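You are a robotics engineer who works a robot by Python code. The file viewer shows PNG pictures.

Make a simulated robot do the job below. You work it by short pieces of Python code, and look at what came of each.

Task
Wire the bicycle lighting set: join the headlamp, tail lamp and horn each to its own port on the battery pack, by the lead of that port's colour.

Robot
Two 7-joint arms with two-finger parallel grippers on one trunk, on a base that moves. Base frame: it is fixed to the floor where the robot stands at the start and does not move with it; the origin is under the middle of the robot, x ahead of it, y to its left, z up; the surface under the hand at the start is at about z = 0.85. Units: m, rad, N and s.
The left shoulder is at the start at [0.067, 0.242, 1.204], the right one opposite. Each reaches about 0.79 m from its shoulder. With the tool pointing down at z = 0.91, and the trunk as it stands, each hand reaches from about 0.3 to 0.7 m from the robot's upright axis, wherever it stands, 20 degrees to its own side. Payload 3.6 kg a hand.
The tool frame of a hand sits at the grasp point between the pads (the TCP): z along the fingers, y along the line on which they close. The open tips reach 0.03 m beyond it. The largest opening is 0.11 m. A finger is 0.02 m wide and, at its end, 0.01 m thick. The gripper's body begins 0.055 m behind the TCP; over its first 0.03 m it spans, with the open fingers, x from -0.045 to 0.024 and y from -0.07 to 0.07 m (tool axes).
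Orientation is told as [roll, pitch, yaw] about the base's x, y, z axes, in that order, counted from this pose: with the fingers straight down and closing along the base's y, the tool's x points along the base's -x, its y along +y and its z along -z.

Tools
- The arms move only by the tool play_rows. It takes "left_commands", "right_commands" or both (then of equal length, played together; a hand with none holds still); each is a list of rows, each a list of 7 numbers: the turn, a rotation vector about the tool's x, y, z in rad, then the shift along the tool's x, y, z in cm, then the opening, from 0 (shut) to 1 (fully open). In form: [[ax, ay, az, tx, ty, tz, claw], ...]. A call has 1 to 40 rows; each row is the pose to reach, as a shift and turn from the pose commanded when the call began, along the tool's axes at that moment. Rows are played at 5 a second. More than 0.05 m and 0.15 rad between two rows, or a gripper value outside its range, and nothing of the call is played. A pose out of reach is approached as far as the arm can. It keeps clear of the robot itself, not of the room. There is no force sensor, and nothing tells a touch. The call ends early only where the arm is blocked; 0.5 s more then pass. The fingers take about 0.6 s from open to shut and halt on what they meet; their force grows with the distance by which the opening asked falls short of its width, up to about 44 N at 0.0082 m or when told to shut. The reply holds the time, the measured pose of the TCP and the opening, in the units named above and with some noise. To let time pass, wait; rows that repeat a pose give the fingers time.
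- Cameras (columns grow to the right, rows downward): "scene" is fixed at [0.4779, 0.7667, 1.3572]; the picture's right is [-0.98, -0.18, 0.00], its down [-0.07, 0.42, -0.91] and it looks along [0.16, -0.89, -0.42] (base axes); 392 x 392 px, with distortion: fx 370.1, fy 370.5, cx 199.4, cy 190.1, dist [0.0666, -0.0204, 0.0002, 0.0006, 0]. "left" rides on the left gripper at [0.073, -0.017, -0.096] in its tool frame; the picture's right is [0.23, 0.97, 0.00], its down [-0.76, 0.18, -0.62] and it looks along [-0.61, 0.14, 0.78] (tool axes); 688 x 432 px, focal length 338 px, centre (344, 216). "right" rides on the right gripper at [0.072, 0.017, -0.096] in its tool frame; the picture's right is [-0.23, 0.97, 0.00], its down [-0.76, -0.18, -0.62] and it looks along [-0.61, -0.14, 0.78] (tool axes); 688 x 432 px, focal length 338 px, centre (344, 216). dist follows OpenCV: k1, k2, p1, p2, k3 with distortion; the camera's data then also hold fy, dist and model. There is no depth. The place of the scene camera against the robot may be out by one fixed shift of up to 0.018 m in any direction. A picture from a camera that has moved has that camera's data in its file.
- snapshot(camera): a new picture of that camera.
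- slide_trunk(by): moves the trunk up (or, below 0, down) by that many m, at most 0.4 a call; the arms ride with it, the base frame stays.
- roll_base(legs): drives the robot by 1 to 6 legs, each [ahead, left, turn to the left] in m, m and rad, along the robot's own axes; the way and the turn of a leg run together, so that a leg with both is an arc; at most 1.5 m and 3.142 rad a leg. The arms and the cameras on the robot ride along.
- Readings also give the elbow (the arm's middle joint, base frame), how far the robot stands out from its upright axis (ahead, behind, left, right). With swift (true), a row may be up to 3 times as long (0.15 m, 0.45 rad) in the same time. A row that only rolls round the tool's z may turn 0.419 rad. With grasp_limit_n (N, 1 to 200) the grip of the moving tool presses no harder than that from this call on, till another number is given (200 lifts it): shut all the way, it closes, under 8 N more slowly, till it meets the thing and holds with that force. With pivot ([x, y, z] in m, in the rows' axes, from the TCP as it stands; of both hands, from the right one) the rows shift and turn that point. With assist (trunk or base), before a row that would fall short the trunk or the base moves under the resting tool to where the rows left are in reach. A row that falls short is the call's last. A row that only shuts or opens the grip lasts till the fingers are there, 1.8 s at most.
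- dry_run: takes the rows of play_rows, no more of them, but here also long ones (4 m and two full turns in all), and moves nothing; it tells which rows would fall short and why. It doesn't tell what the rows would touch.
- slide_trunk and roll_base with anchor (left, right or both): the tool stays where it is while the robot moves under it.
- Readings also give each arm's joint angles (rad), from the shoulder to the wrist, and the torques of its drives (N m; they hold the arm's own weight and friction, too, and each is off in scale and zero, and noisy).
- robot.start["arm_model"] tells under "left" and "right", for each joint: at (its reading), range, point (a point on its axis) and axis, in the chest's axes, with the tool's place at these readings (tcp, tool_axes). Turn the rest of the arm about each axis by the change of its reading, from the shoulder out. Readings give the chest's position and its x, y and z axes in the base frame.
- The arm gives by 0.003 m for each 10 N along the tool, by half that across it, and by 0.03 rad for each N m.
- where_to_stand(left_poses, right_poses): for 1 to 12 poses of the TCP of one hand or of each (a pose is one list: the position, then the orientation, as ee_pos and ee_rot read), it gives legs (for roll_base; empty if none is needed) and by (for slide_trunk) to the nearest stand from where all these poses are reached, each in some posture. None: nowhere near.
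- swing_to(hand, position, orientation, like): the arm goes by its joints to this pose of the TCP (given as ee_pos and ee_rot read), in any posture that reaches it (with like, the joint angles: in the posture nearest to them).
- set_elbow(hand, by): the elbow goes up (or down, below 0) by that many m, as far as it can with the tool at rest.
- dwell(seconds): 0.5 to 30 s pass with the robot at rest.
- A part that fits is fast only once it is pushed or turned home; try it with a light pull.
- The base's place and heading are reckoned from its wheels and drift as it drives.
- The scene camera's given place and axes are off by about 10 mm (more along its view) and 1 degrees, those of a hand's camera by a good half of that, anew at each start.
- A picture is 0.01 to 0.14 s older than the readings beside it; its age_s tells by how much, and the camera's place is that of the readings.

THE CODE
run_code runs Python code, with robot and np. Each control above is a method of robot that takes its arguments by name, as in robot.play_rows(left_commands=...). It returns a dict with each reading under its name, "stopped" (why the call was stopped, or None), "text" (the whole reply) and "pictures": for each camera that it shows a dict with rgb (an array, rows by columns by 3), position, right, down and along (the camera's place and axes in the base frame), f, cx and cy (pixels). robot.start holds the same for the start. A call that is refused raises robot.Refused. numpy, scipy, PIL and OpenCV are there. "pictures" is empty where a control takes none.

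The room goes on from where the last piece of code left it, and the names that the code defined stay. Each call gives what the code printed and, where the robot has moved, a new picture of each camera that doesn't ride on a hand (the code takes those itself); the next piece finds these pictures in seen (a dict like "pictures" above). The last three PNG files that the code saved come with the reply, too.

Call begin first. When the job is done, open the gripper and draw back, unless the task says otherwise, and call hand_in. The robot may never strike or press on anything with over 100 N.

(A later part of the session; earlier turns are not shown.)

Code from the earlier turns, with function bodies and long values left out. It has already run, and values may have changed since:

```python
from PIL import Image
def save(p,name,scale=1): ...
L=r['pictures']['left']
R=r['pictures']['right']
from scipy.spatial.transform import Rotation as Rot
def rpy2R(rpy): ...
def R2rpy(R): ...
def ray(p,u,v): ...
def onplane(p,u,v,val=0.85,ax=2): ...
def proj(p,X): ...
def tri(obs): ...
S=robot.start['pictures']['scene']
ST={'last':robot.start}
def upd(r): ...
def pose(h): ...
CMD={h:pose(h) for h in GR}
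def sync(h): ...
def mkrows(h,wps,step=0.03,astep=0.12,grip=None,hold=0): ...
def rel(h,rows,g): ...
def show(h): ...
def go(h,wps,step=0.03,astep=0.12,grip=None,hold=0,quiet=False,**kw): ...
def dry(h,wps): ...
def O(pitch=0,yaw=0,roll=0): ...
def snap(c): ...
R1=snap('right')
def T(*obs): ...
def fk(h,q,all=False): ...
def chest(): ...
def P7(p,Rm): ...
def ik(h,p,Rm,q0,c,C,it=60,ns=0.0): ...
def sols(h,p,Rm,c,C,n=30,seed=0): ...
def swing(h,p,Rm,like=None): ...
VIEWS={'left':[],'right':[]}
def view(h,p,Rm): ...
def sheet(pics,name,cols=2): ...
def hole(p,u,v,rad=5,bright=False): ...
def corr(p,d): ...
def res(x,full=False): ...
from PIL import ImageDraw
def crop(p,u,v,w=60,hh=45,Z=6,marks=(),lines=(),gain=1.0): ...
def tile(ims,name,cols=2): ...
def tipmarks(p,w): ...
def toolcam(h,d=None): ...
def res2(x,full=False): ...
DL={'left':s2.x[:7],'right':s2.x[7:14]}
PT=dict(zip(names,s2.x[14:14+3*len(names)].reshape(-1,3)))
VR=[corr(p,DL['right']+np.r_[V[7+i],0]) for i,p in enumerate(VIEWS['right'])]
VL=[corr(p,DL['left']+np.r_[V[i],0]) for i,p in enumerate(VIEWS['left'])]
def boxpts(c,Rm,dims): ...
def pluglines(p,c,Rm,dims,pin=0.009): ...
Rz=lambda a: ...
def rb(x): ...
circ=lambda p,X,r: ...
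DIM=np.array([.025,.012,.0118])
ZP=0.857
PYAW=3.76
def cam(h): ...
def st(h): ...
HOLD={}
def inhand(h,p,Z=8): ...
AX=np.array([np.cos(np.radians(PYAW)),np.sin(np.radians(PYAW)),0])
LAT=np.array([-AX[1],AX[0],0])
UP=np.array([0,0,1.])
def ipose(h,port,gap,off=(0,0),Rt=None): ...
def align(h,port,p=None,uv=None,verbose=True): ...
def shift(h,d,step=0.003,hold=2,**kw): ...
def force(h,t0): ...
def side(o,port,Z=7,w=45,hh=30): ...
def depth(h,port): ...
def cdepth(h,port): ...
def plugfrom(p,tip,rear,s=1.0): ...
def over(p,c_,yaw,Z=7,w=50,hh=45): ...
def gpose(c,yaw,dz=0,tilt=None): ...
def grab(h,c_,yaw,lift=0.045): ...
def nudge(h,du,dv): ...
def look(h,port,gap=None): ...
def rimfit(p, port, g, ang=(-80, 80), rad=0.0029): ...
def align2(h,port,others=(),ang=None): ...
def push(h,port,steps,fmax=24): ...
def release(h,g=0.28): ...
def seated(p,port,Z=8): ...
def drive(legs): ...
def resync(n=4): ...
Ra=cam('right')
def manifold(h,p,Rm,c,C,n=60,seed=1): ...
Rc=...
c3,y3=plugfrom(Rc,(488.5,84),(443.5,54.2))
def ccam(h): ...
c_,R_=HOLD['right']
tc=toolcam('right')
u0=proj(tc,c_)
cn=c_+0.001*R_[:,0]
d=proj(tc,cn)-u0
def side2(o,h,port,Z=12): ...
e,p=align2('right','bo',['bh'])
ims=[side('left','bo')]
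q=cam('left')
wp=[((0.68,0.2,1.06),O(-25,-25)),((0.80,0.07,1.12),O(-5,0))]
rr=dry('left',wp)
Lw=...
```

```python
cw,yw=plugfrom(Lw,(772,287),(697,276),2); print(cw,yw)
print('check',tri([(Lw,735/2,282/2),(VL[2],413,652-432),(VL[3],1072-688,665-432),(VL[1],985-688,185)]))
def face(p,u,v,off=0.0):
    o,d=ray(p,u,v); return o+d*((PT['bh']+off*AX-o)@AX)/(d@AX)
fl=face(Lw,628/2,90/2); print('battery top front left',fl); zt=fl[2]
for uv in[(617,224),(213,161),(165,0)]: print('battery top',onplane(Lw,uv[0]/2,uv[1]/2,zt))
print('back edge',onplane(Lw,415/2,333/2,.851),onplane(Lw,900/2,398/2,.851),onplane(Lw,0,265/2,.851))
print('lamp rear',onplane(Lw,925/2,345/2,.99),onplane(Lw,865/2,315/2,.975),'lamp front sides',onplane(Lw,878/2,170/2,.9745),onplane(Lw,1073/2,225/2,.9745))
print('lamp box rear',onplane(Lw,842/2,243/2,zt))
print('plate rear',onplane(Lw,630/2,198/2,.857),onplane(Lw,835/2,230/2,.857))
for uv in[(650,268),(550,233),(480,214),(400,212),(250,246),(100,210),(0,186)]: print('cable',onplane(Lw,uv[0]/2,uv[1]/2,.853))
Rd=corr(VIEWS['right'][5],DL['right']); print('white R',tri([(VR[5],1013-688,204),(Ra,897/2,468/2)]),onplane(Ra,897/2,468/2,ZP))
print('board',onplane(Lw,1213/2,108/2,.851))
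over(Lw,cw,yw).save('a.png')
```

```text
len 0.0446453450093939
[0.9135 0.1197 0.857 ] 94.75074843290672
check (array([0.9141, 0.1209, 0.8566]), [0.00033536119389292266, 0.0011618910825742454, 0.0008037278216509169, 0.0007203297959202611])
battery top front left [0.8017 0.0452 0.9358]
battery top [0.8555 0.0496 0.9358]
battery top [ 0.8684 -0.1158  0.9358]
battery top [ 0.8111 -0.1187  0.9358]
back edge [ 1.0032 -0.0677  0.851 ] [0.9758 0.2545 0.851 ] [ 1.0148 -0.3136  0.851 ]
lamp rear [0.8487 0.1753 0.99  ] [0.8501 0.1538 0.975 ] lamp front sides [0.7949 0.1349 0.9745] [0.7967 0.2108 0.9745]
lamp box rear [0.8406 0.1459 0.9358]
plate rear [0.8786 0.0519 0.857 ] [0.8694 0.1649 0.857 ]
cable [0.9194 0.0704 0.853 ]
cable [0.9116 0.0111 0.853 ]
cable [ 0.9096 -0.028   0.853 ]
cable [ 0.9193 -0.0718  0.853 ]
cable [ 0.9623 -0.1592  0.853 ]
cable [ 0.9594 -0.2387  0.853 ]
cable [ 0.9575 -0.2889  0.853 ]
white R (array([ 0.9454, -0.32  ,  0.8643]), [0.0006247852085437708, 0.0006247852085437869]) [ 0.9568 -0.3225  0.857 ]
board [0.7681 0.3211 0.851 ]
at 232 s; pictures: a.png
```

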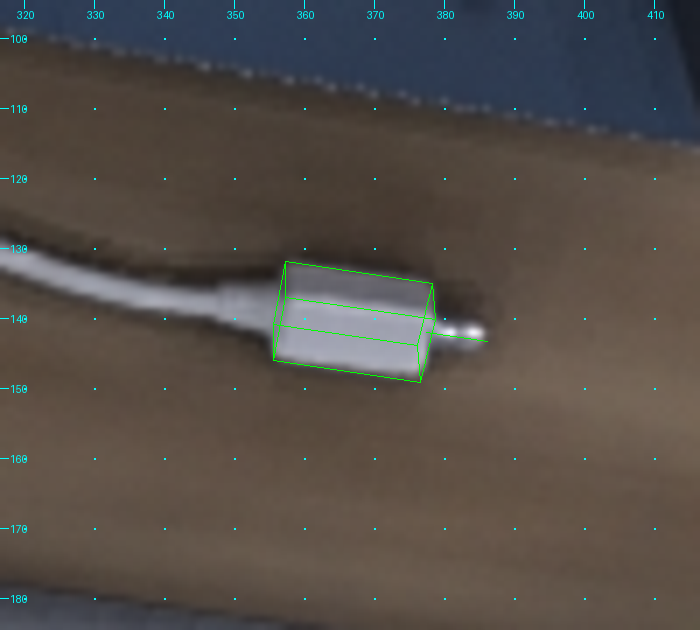

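```python
def tri2(obs):
    A=np.zeros((2,2));b=np.zeros(2)
    for p,u,v in obs:
        o,d=ray(p,u,v);d=d[:2]/np.linalg.norm(d[:2]);M=np.eye(2)-np.outer(d,d);A+=M;b+=M@o[:2]
    return np.linalg.solve(A,b)
for o in [(corr(R1,DL['right']),468/2,470/2),(S,335/3,250/3),(VR[4],40,345)]:
    oo,d=ray(*o); t=(-0.605+0.075*oo[0]-oo[1])/(d[1]-0.075*d[0]); print('corner on right wall',oo+t*d)
print(tri2([(corr(R1,DL['right']),468/2,470/2),(VR[4],40,345)]))
tl_=toolcam('left')
for uv in[(75/2,500/2),(1225/2,665/2)]: print('body',onplane(tl_,*uv,-0.055),onplane(tl_,*uv,0.024,0))
S4=seen['scene']
for y in(0.087,0.13): print('belly',onplane(S4,317,238,y,1),onplane(S4,335,300,y,1),onplane(S4,285,385,y,1))
for y in (0.2,0.3): print('leg',onplane(S,239,350,y,1),onplane(S,239,388,y,1))
print('leg R',onplane(R,415/1.5,45/1.5,0.0),'leg L',onplane(L,575/1.5,5/1.5,0.0),onplane(Rc,960/1.5,315/1.5,0),onplane(Rc,960/1.5,315/1.5,0.7))
save(S4,'s.png',3)
def gposeW(c,yaw,dz=0,tilt=20,lean=6):
    Rm=Rz(np.radians(yaw))@Rot.from_euler('x',-lean,degrees=True).as_matrix()@O(-tilt,0)
    return np.array([c[0],c[1],ZP+dz+0.001])-Rm@np.array([0.0,0,0.029]),Rm
P,Rm=gposeW(cw,yw); print(P,Rm[:,2])
print(robot.where_to_stand(right_poses=[P7(P,Rm)])['text']); print(robot.where_to_stand(left_poses=[P7(P,Rm)])['text'])
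```

```text
corner on right wall [ 1.0593 -0.5256  0.9474]
corner on right wall [ 1.0286 -0.5279  1.1374]
corner on right wall [ 1.0484 -0.5264  0.9676]
[ 1.0194 -0.5048]
body [ 0.021  -0.0549 -0.055 ] [ 0.024  -0.0524 -0.0575]
body [ 0.0225  0.056  -0.055 ] [ 0.024   0.0539 -0.0563]
belly [0.356  0.087  0.9468] [0.3003 0.087  0.7957] [0.3811 0.087  0.5122]
belly [0.3637 0.13   0.9727] [0.3115 0.13   0.8312] [0.3873 0.13   0.5656]
leg [0.4964 0.2    0.7309] [0.4919 0.2    0.6204]
leg [0.4931 0.3    0.8414] [0.4895 0.3    0.7505]
leg R [ 0.5356 -0.4749  0.    ] leg L [0.5069 0.241  0.    ] [0.4336 2.1884 0.    ] [0.4743 0.706  0.7   ]
[0.9115 0.1095 0.8851] [ 0.0696  0.349  -0.9345]
legs: [[0.0, 0.0, 1.047]]
by: 0.0
legs: [[0.15, -0.15, 0.0], [0.0, 0.0, -0.262]]
by: 0.0
at 232 s; pictures: scene, s.png
```

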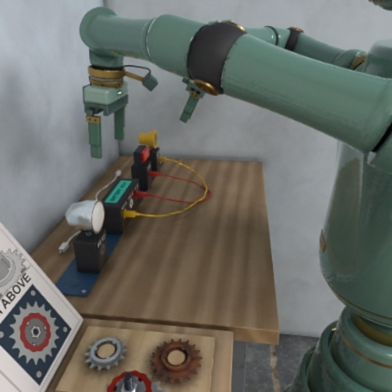

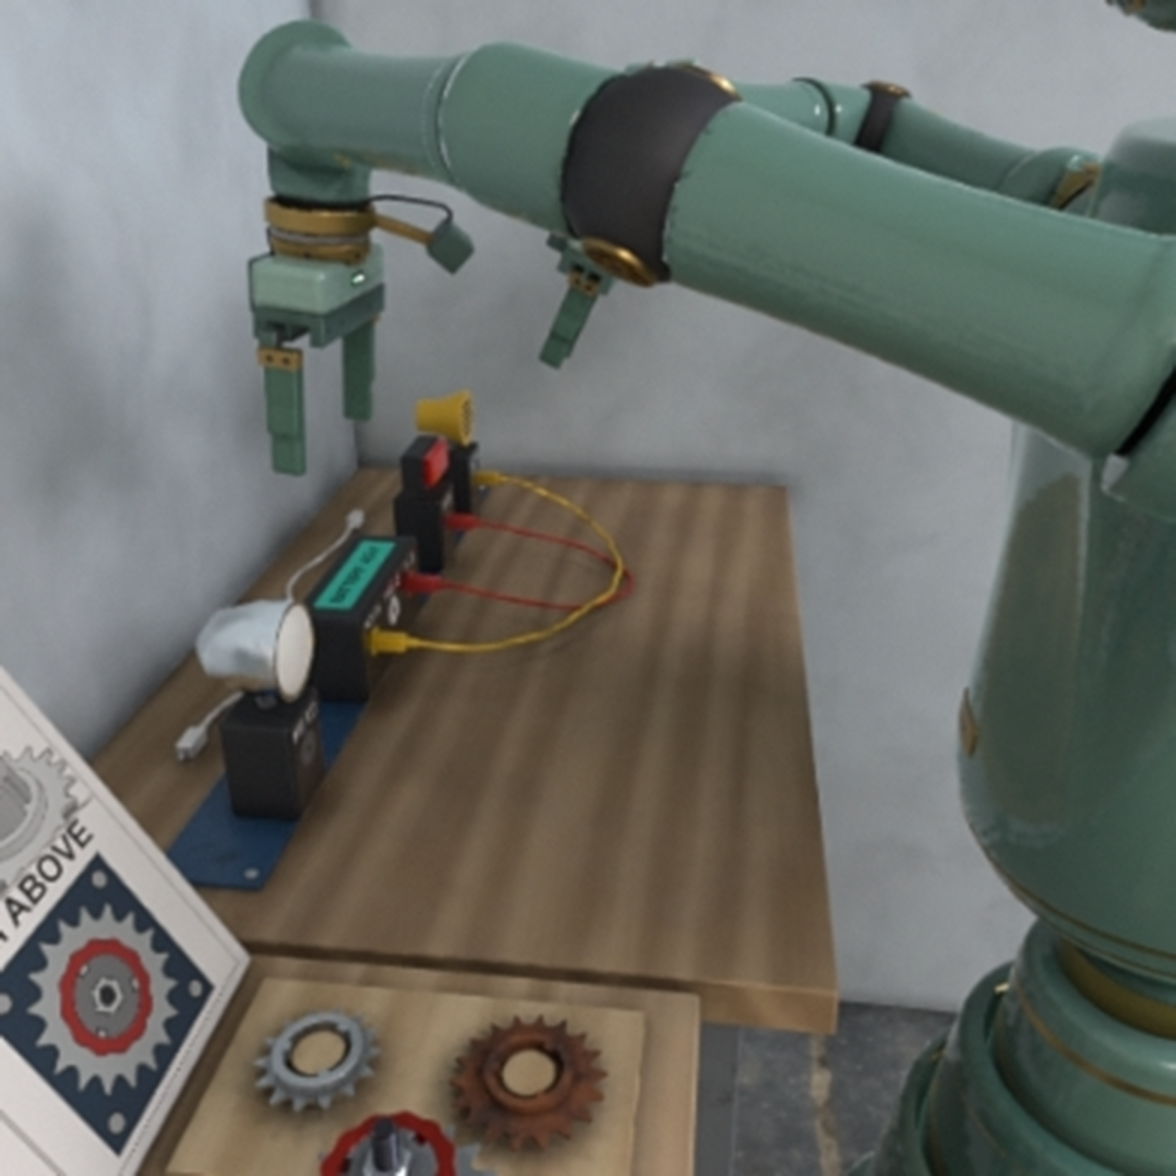

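```python
wl=[((0.64,0.2,1.13),O(-15,10)),((0.50,0.38,1.06),O(-5,30))]
wr=[((0.61,-0.18,1.16),O(-20,10))]
a=dry('left',wl);b=dry('right',wr)
if 'every row' in a['text'] and 'every row' in b['text']:
    go('left',wl,grip=0.5); st('left'); go('right',wr); st('right')
    drive([[0.01,0.04,0.0],[0,0,0.70]])
    st('left');st('right')
```

```text
left hand would fall short: row 6 (row 6: joint 4 at its end (1 is at the shoulder); short by 0.021 m and 0.035 rad; the last pose is in reach with the trunk moved by 0.05 m; with assist the robot looks for a place from which the rows are in reach)
every row is in reach
at 232 s; pictures: scene
```

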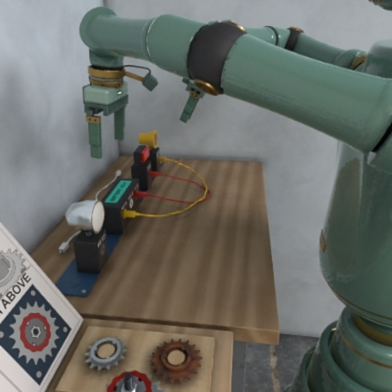

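```python
wl=[((0.64,0.2,1.13),O(-15,10)),((0.56,0.36,1.06),O(-5,30))]
a=dry('left',wl)
if 'every row' in a['text']:
    go('left',wl,grip=0.5); st('left'); go('right',wr); st('right')
    drive([[0.01,0.04,0.0],[0,0,0.70]])
    st('left');st('right')
```

```text
every row is in reach
left pos [0.5584, 0.3632, 1.0592] rot [-0.003, -0.092, 0.528] w 0.0556 err mm [-1.6  3.2 -0.8] t 235.7
left elbow [0.392, 0.5957, 1.2962] q [2.428, 1.103, -2.222, 2.337, -1.925, 1.651, -1.984] chest [0.2378, 0.0873, 1.2069]
right pos [0.6093, -0.1794, 1.1596] rot [0.001, -0.351, 0.172] w 0.0305 err mm [-0.7  0.6 -0.4] t 236.8
right elbow [0.392, -0.4281, 1.2747] q [2.213, 1.157, -1.656, 2.22, 2.281, -1.854, 1.485] chest [0.2379, 0.0875, 1.2069]
None [0.1992, 0.1272, 0.685] [0.444, 0.306, 0.581, 0.581] [0.2375, 0.1567, 1.2048]
left [0.3122 0.5727 1.059 ] [0. 0. 0.]
right [0.6955 0.1824 1.1604] [0. 0. 0.]
left elbow [0.0357, 0.6456, 1.2951] q [2.426, 1.101, -2.222, 2.337, -1.925, 1.651, -1.983] chest [0.2374, 0.157, 1.2048]
right elbow [0.6822, -0.1481, 1.2761] q [2.215, 1.155, -1.656, 2.217, 2.285, -1.857, 1.485] chest [0.2374, 0.157, 1.2048]
at 242 s; pictures: scene
```

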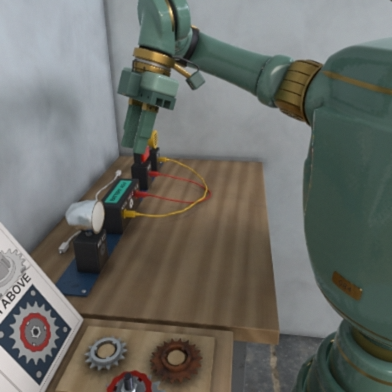

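```python
wp=[((0.70,0.07,1.03),O(-22,15)),((0.72,0.12,1.0),O(-25,10)),((0.70,-0.03,1.02),O(-22,15)),((0.83,0.07,1.10),O(-5,30))]
rr=dry('right',wp); NV=[]
if 'every row' in rr['text']:
    for w in wp:
        go('right',[w],grip=1.0,hold=3); NV.append(cam('right'))
    st('right')
    ims=[]
    for p in NV:
        im=Image.fromarray(p['rgb']); d=ImageDraw.Draw(im)
        for X in list(PT.values())+[cw]:
            u,v=proj(p,X); d.ellipse([u-1.5,v-1.5,u+1.5,v+1.5],outline=(0,255,0))
        ims.append(im)
    tile(ims,'a.png')
```

```text
right hand would fall short: row 2, 4, 5 (row 2: joint 4 at its end (1 is at the shoulder); short by 0.018 m and 0.052 rad; another posture of the arm reaches the last pose; with assist the robot looks for a place from which the rows are in reach)
at 242 s; pictures: scene
```

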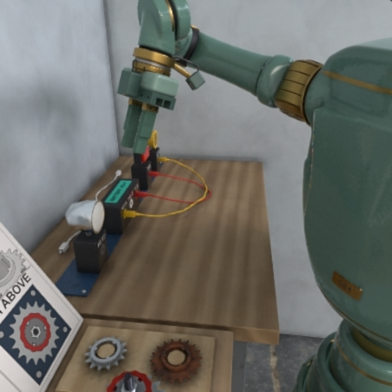

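```python
wp=[((0.76,0.14,1.10),O(-10,20)),((0.80,0.06,1.08),O(-8,15)),((0.86,0.08,1.07),O(-5,50))]
rr=dry('right',wp); NV=[]
def marked(p,extra=()):
    im=Image.fromarray(p['rgb']); d=ImageDraw.Draw(im)
    for X in list(PT.values())+list(extra):
        if (X-p['position'])@p['along']>0.02:
            u,v=proj(p,X); d.ellipse([u-1.5,v-1.5,u+1.5,v+1.5],outline=(0,255,0))
    return im
if 'every row' in rr['text']:
    for w in wp:
        go('right',[w],grip=0.8,hold=3); NV.append(cam('right'))
    st('right')
    tile([marked(p,[cw]) for p in NV],'a.png'); tile([over(p,cw,yw,6,40,35) for p in NV],'b.png',3)
```

```text
every row is in reach
right pos [0.7603, 0.1398, 1.1015] rot [0.002, -0.175, 0.344] w 0.0877 err mm [ 0.3 -0.2  1.5] t 243.2
right pos [0.7987, 0.0578, 1.0799] rot [-0.003, -0.138, 0.26] w 0.0877 err mm [-1.3 -2.2 -0.1] t 244.9
right pos [0.8588, 0.0796, 1.0694] rot [0.002, -0.086, 0.876] w 0.0877 err mm [-1.2 -0.4 -0.6] t 246.8
right elbow [0.679, -0.1677, 1.2359] q [1.963, 1.251, -1.745, 1.62, 2.251, -1.894, 0.775] chest [0.237, 0.1574, 1.2104]
at 247 s; pictures: scene, a.png, b.png
```

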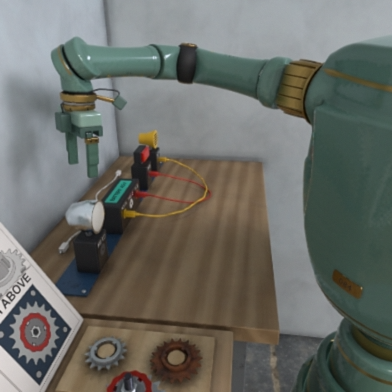

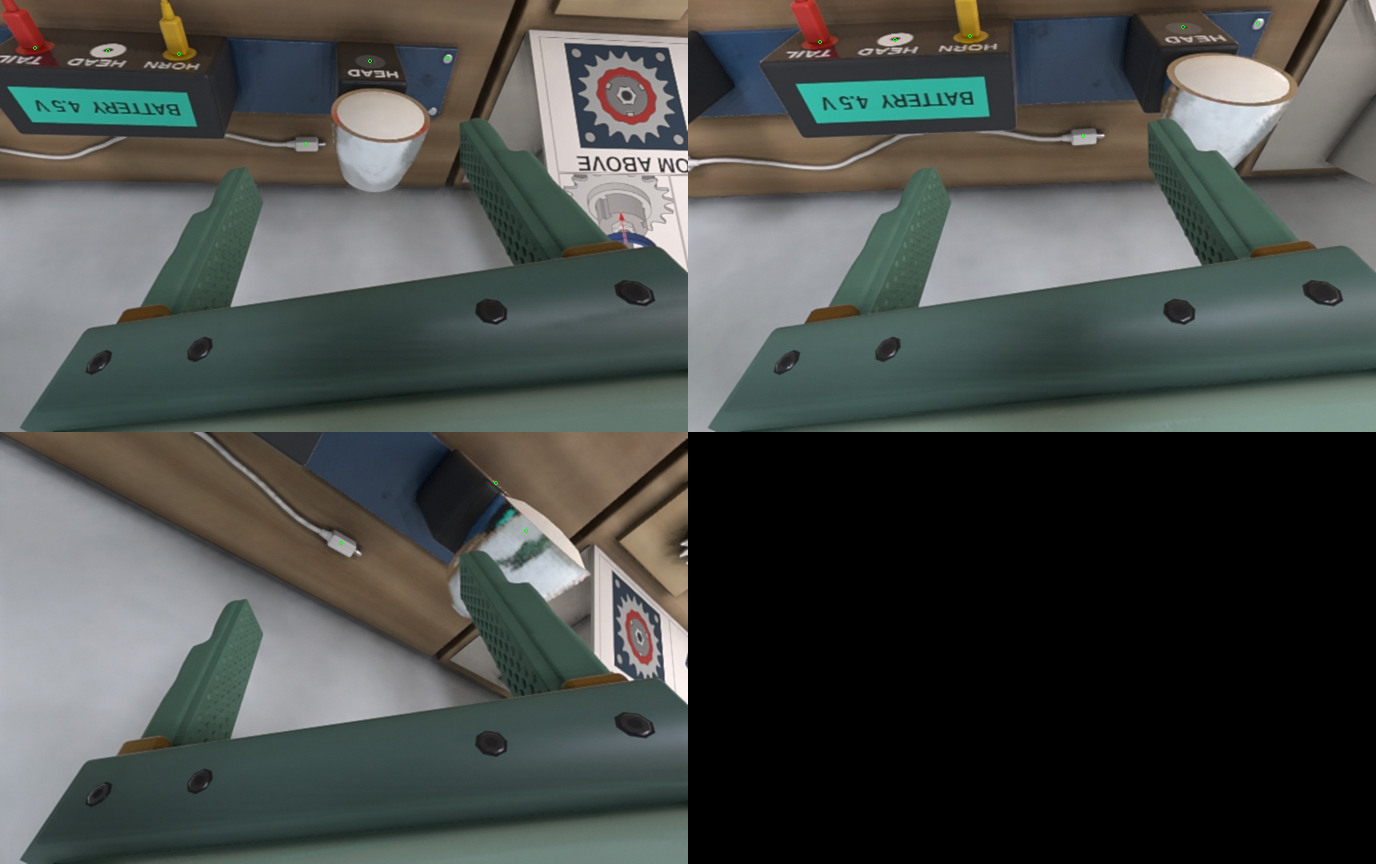

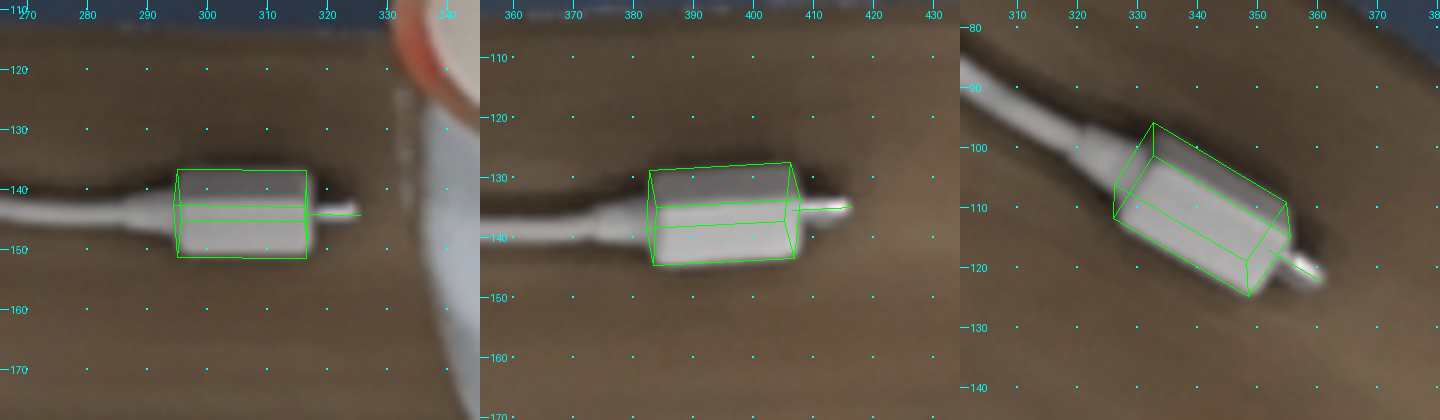

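```python
gpose30=gpose
def gpose20(c,yaw,dz=0,tilt=None):
    a=np.array([np.cos(np.radians(yaw)),np.sin(np.radians(yaw)),0])
    return np.array([c[0],c[1],ZP])-0.012*a+np.array([0,0,0.0274+dz]),O(-20,yaw)
gpose=gpose20
cw=np.array([0.9137,0.1200,ZP])
rr=dry('right',[gpose(cw,yw,0.19),gpose(cw,yw,0.0),gpose(cw,yw,0.25),((0.86,0.13,1.30),O(-30,yw)),((0.80,0.14,1.42),O(-35,yw)),((0.72,0.18,1.42),O(-35,60))])
go('right',[gpose(cw,yw,0.18)],grip=0.3); st('right')
go('right',[gpose(cw,yw,0.06)],step=0.015,hold=3); st('right')
p=ccam('right'); save(p,'a.png',1.5); over(p,cw,yw).save('b.png')
save(snap('scene'),'s.png',3)
```

```text
right hand would fall short: row 11, 12, 13 (row 11: joint 5 at its end (1 is at the shoulder); short by 0.024 m and 0.017 rad; another posture of the arm reaches the last pose; with assist the robot looks for a place from which the rows are in reach)
right pos [0.9148, 0.1088, 1.0619] rot [0.0, -0.346, 1.655] w 0.033 err mm [ 0.1  0.8 -2.5] t 248.6
right elbow [0.6941, -0.1355, 1.216] q [1.751, 1.152, -1.531, 1.253, 2.36, -1.728, -0.353] chest [0.2371, 0.1575, 1.2104]
right pos [0.9157, 0.1074, 0.9434] rot [-0.002, -0.348, 1.652] w 0.033 err mm [ 1.  -0.6 -1. ] t 250.9
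right elbow [0.6951, -0.1336, 1.177] q [1.508, 1.129, -1.571, 1.211, 2.238, -1.386, -0.581] chest [0.2368, 0.1573, 1.2108]
at 251 s; pictures: scene, a.png, b.png, s.png
```

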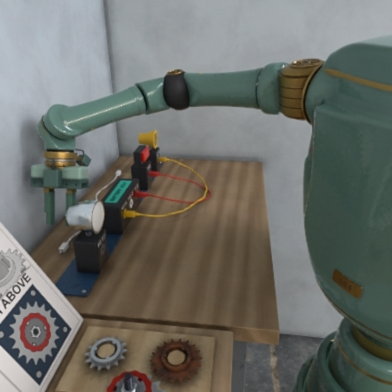

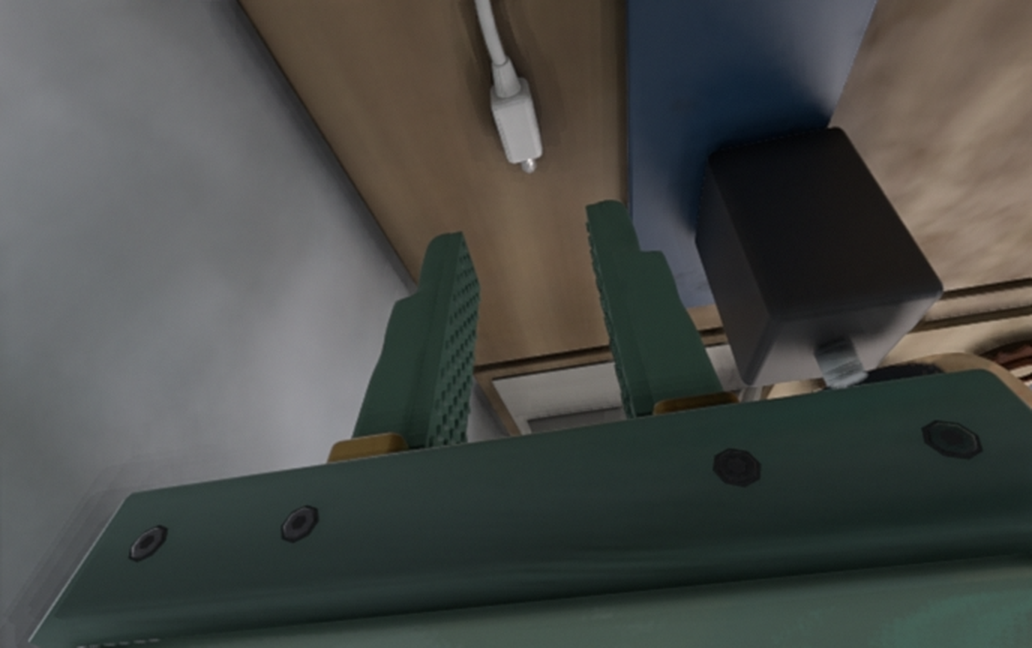

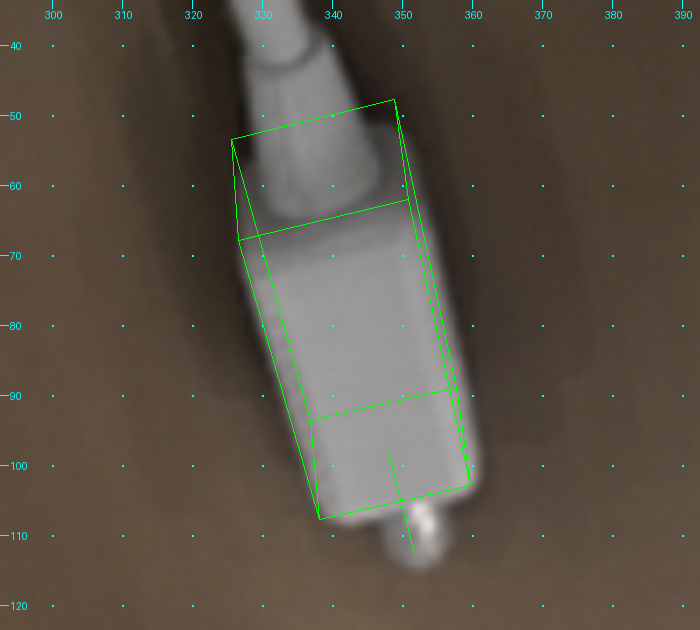

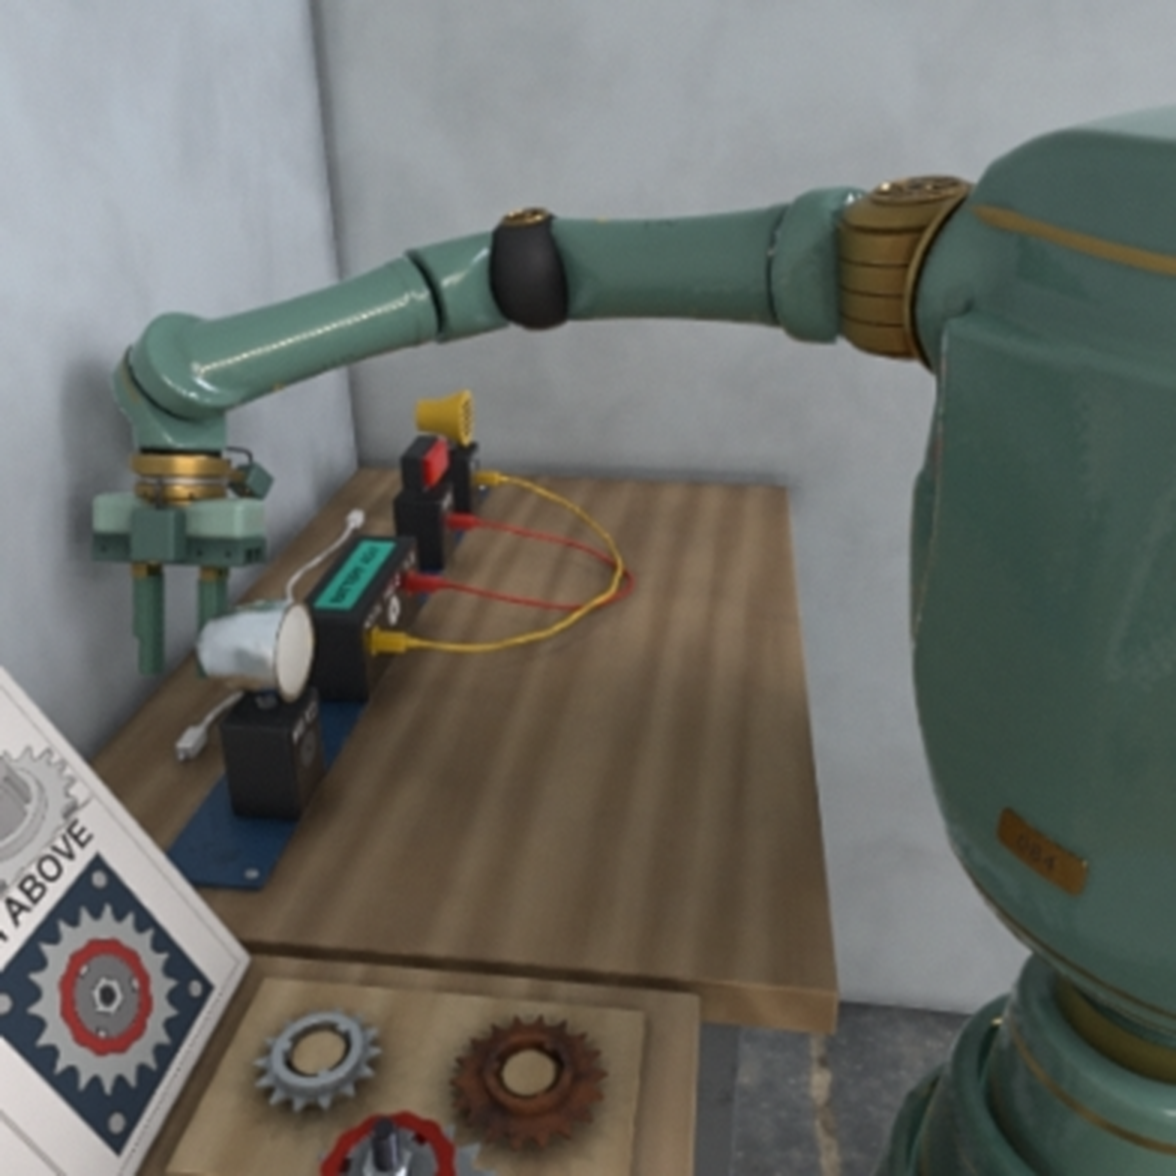

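```python
a=np.array([np.cos(np.radians(yw)),np.sin(np.radians(yw)),0]); l=np.array([-a[1],a[0],0])
cw2=cw+0.0008*a+0.0003*l
go('right',[gpose(cw2,yw,0.03)],step=0.008,hold=1); print(ST['last']['right_joint torques'])
go('right',[gpose(cw2,yw,0.008)],step=0.006,hold=3); print(ST['last']['right_joint torques'])
p=ccam('right'); over(p,cw2,yw).save('b.png')
Image.fromarray(snap('scene')['rgb'][110:290,0:180]).resize((900,900),Image.LANCZOS).save('s.png')
```

```text
right pos [0.9136, 0.107, 0.9133] rot [-0.002, -0.348, 1.652] w 0.033 err mm [-0.7 -1.8 -1.1] t 252.2
[13.43, 2.96, 6.95, 1.0, 0.17, 0.14, -0.01]
right pos [0.9145, 0.1112, 0.8911] rot [-0.002, -0.348, 1.652] w 0.033 err mm [ 0.2  2.4 -1.3] t 253.8
[13.32, 3.84, 6.64, 1.02, 0.08, 0.17, 0.04]
at 254 s; pictures: scene, b.png, s.png
```

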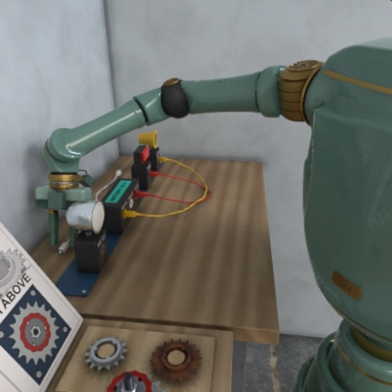

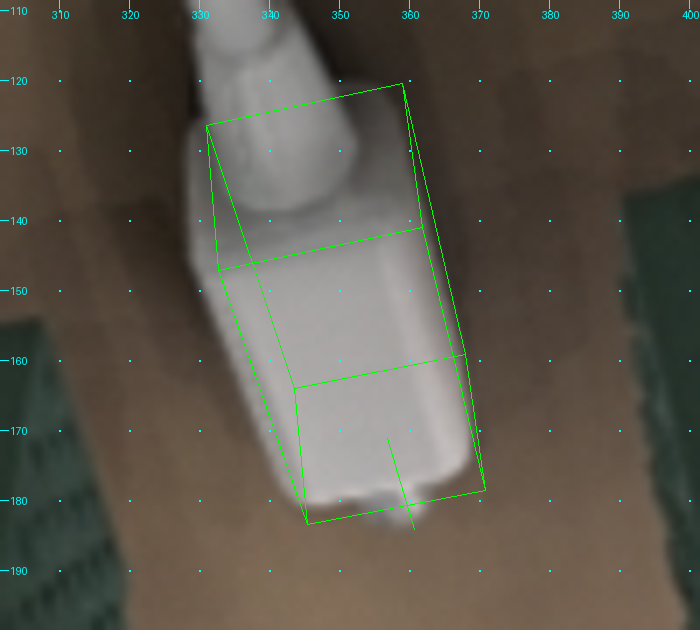

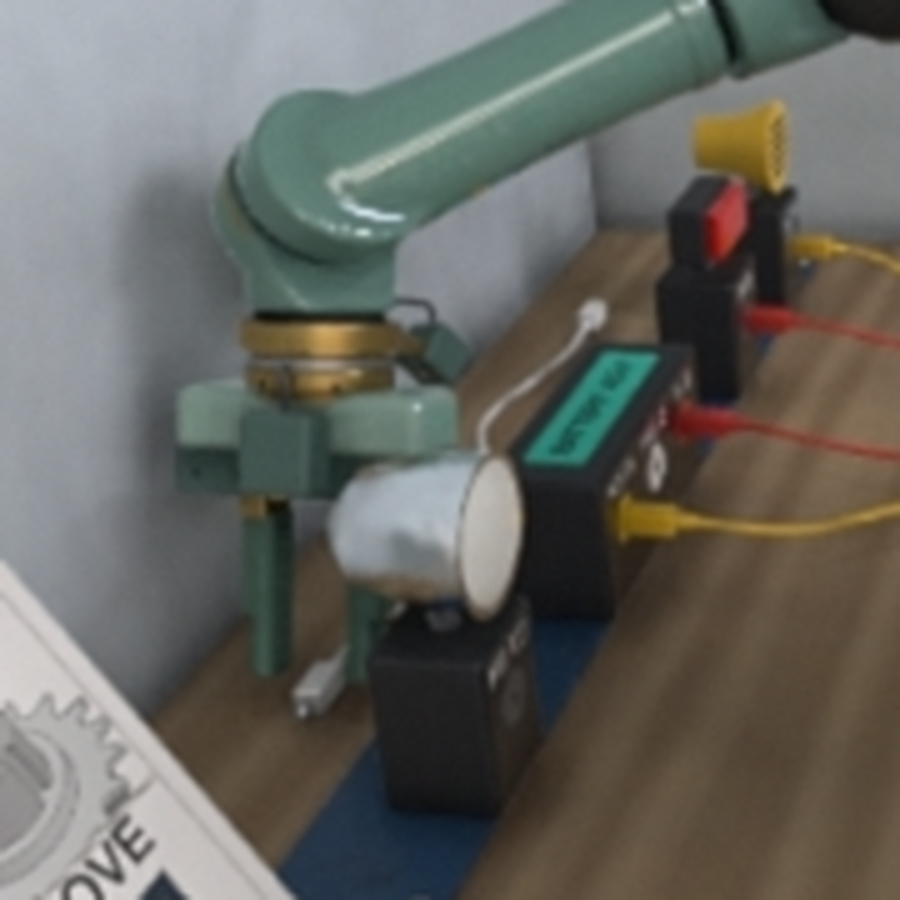

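```python
cw3=cw2-0.0014*a-0.0005*l
grab('right',cw3,yw,0.06)
```

```text
right pos [0.9136, 0.1079, 0.8843] rot [-0.002, -0.348, 1.652] w 0.033 err mm [-1.3  0.4 -0.1] t 254.8
[-0.0019  0.      0.0299]
right pos [0.9134, 0.1081, 0.8843] rot [-0.002, -0.348, 1.652] w 0.0118 err mm [-1.5  0.6 -0.1] t 256.4
right pos [0.9147, 0.1076, 0.9439] rot [-0.002, -0.348, 1.652] w 0.0118 err mm [-0.2  0.1 -0.5] t 258.3
at 258 s; pictures: scene, a.png
```

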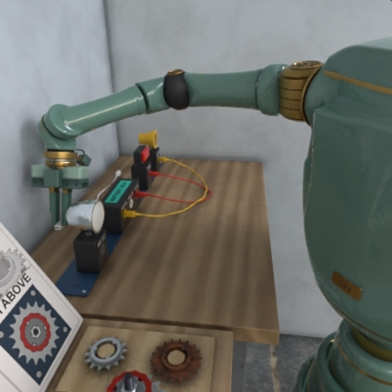

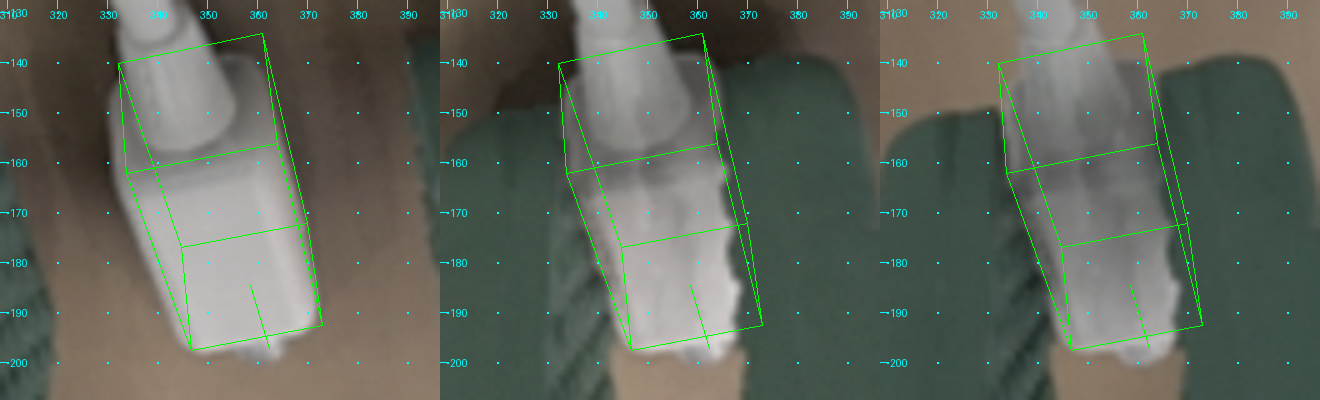

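```python
c_,R_=HOLD['right']; tc=toolcam('right'); u0=proj(tc,c_); cn=c_+0.0008*R_[:,0]; HOLD['right']=(cn,R_); d=proj(tc,cn)-u0
nudge('right',-0.2-d[0],2.5-d[1])
go('right',[gpose(cw3,yw,0.18),((0.905,0.13,1.12),O(-20,yw))],step=0.015); st('right')
def sc(name,box=(0,0,392,392),Z=2):
    a=snap('scene'); return Image.fromarray(a['rgb']).crop(box).resize(((box[2]-box[0])*Z,(box[3]-box[1])*Z),Image.LANCZOS)
i1=sc('s')
r=upd(robot.slide_trunk(by=0.14)); print(r['stopped']); sync('right');sync('left'); show('right'); st('right'); show('left'); print(r['stands out'])
tile([i1,sc('s')],'a.png')
```

```text
nudged mm [-0.3014  0.6681]
right pos [0.9046, 0.1319, 1.1196] rot [-0.002, -0.347, 1.652] w 0.0118 err mm [-0.4  1.9 -0.4] t 261.4
right elbow [0.6986, -0.1245, 1.2371] q [1.908, 1.101, -1.567, 1.253, 2.442, -1.862, -0.202] chest [0.2378, 0.157, 1.2068]
None
right pos [0.9048, 0.1315, 1.2587] rot [-0.002, -0.349, 1.651] w 0.0118 err mm [0. 0. 0.] t 264.1
right elbow [0.6871, -0.0984, 1.3462] q [1.574, 0.956, -1.131, 1.065, 2.321, -2.079, -0.141] chest [0.2153, 0.1378, 1.3448]
left pos [0.3135, 0.5734, 1.1977] rot [0.001, -0.091, 1.207] w 0.0556 err mm [0. 0. 0.] t 264.1
[0.599, 0.306, 0.576, 0.559]
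at 265 s; pictures: scene, a.png
```

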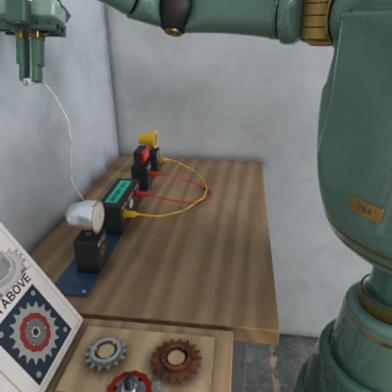

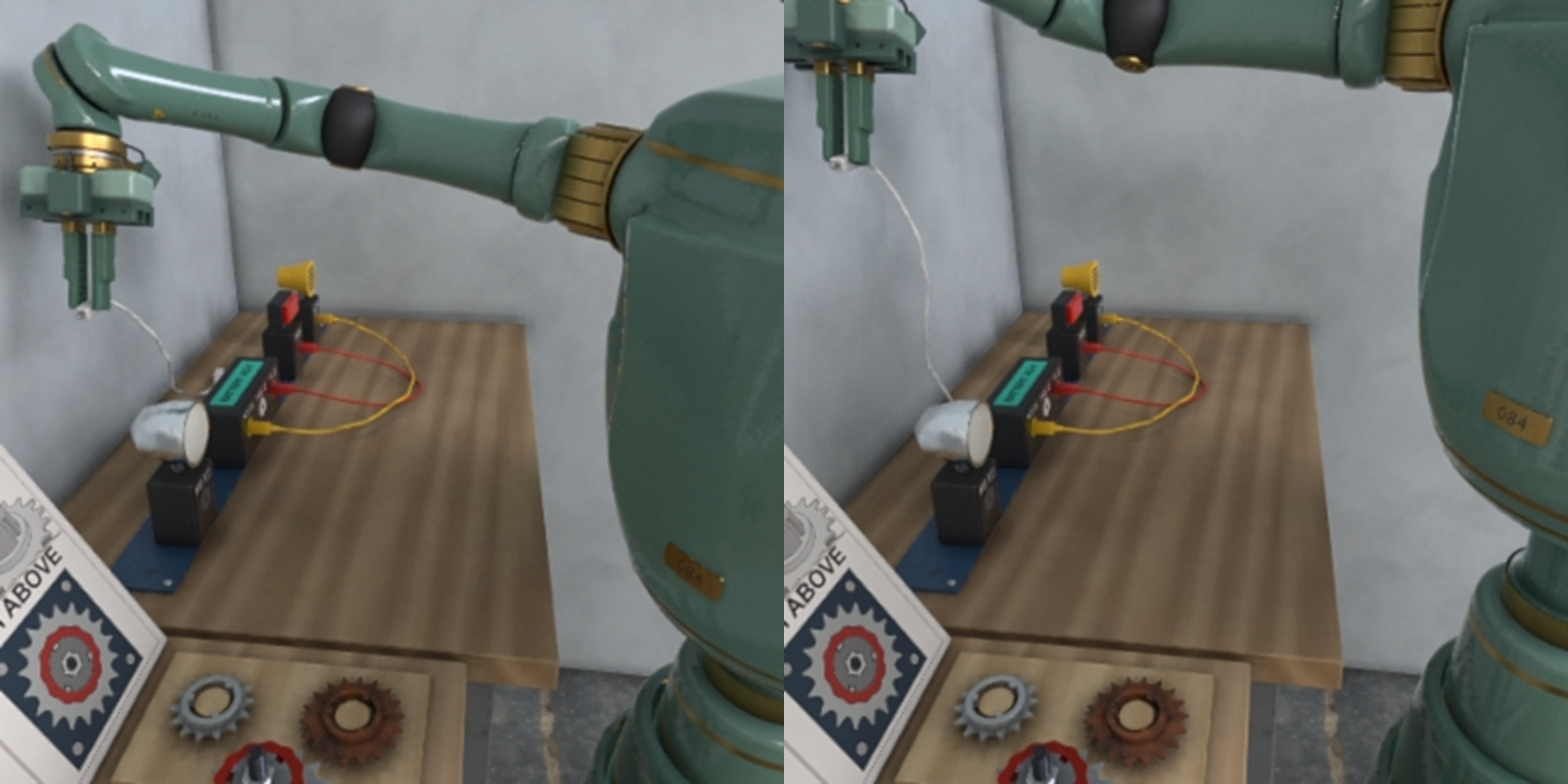

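```python
r=upd(robot.slide_trunk(by=0.2)); print(r['stopped']); resync(); st('right'); print(r['stands out'])
sc('s',Z=3).save('a.png')
```

```text
None
left [0.3137 0.5734 1.3986] [0.0001 0.     0.0002]
right [0.9058 0.131  1.4596] [0.     0.     0.0001]
right elbow [0.6815, -0.0799, 1.5367] q [1.457, 0.859, -0.927, 0.956, 2.229, -2.19, -0.126] chest [0.2024, 0.1282, 1.5459]
[0.599, 0.306, 0.571, 0.554]
at 272 s; pictures: scene, a.png
```

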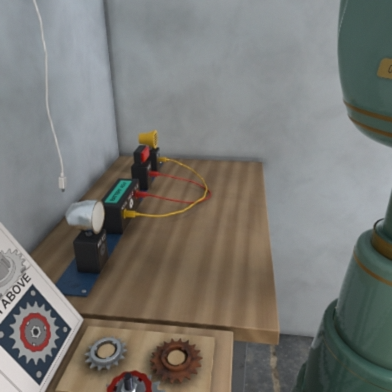

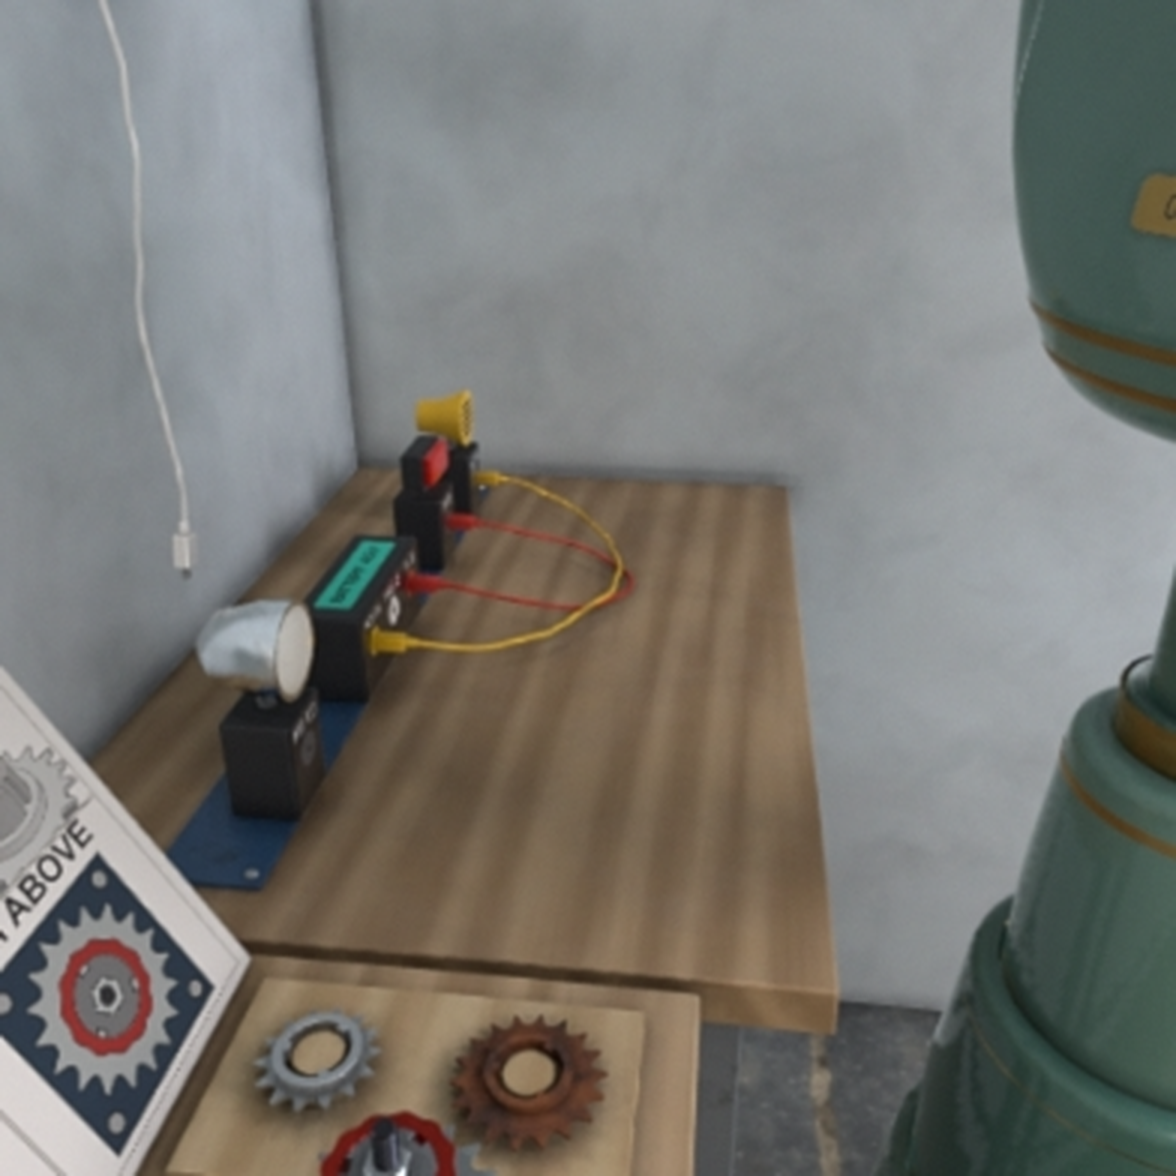

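```python
S5=seen['scene']; print('hanging tip',onplane(S5,62,191,0.905,0))
wp=[((0.74,0.13,1.47),O(-20,yw)),((0.73,0.19,1.45),O(-20,PYAW+30))]
rr=dry('right',wp)
if 'every row' in rr['text']:
    go('right',wp,step=0.01,astep=0.06,hold=3); st('right')
    i1=sc('s')
    r=upd(robot.roll_base(legs=[[0,0,-0.42]],anchor='right')); print(r['stopped'],r['robot x, y, heading']); resync(); st('right'); st('left')
    tile([i1,sc('s')],'a.png')
```

```text
hanging tip [0.905  0.091  1.0089]
every row is in reach
right pos [0.7291, 0.1882, 1.4493] rot [0.003, -0.347, 0.594] w 0.0118 err mm [-0.9 -1.8 -0.7] t 281.6
right elbow [0.6737, -0.1249, 1.5468] q [1.545, 1.018, -1.258, 1.993, 2.059, -2.044, 1.7] chest [0.2024, 0.1283, 1.5459]
None [0.1996, 0.1242, 0.259]
left [0.4846 0.489  1.3991] [0. 0. 0.]
right [0.7298 0.1885 1.4496] [0. 0. 0.]
right elbow [0.5973, -0.1104, 1.5462] q [1.555, 0.382, -1.262, 1.518, 1.948, -1.99, 1.415] chest [0.2033, 0.1272, 1.5413]
left elbow [0.2517, 0.662, 1.5731] q [1.796, 1.094, -1.663, 2.161, -2.157, 1.957, -2.19] chest [0.2033, 0.1272, 1.5413]
at 288 s; pictures: scene, a.png
```

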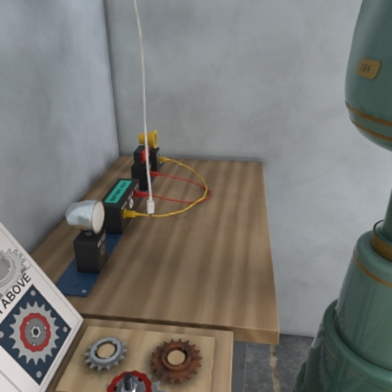

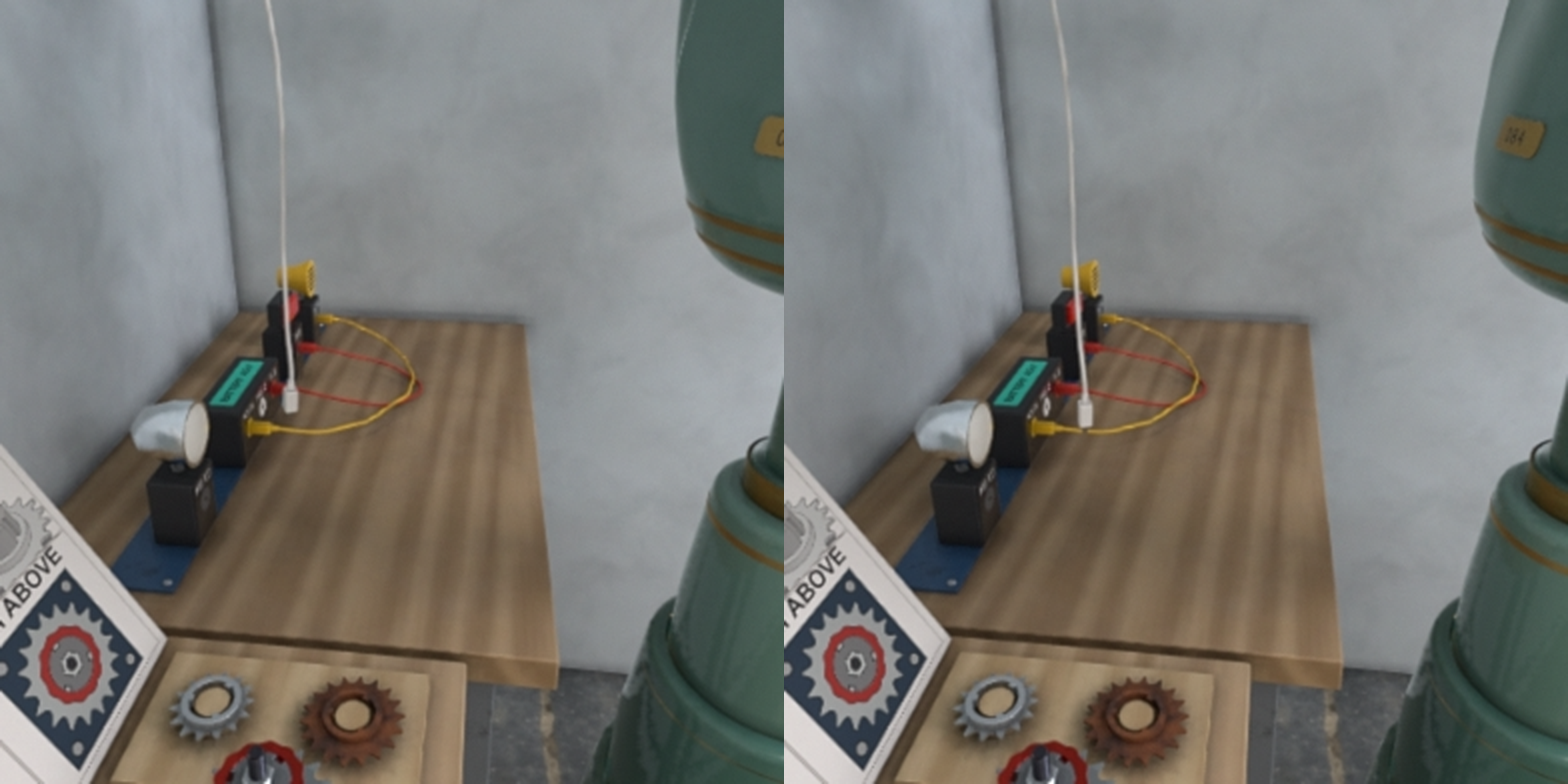

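```python
go('right',[((0.71,0.215,1.45),O(-20,PYAW))],step=0.01,astep=0.06,hold=3)
r=upd(robot.slide_trunk(by=-0.125)); print(r['stopped']); resync(); st('right')
S6=snap('scene'); sc('s',(60,120,260,320),5).save('a.png')
for y in(0.18,0.215,0.25): print(y,[onplane(S6,u,v,y,1) for u,v in[(152,270)]])
```

```text
right pos [0.7077, 0.2147, 1.4499] rot [-0.002, -0.348, 0.069] w 0.0118 err mm [-2.3 -0.3 -0.1] t 291.4
None
left [0.4856 0.4883 1.2745] [0. 0. 0.]
right [0.7084 0.2142 1.325 ] [0. 0. 0.]
right elbow [0.5874, -0.0764, 1.504] q [1.899, 0.258, -1.714, 1.501, 2.084, -1.784, 1.983] chest [0.2079, 0.1297, 1.4165]
0.18 [array([0.6805, 0.18  , 0.8921])]
0.215 [array([0.6684, 0.215 , 0.9199])]
0.25 [array([0.6563, 0.25  , 0.9476])]
at 297 s; pictures: scene, a.png
```

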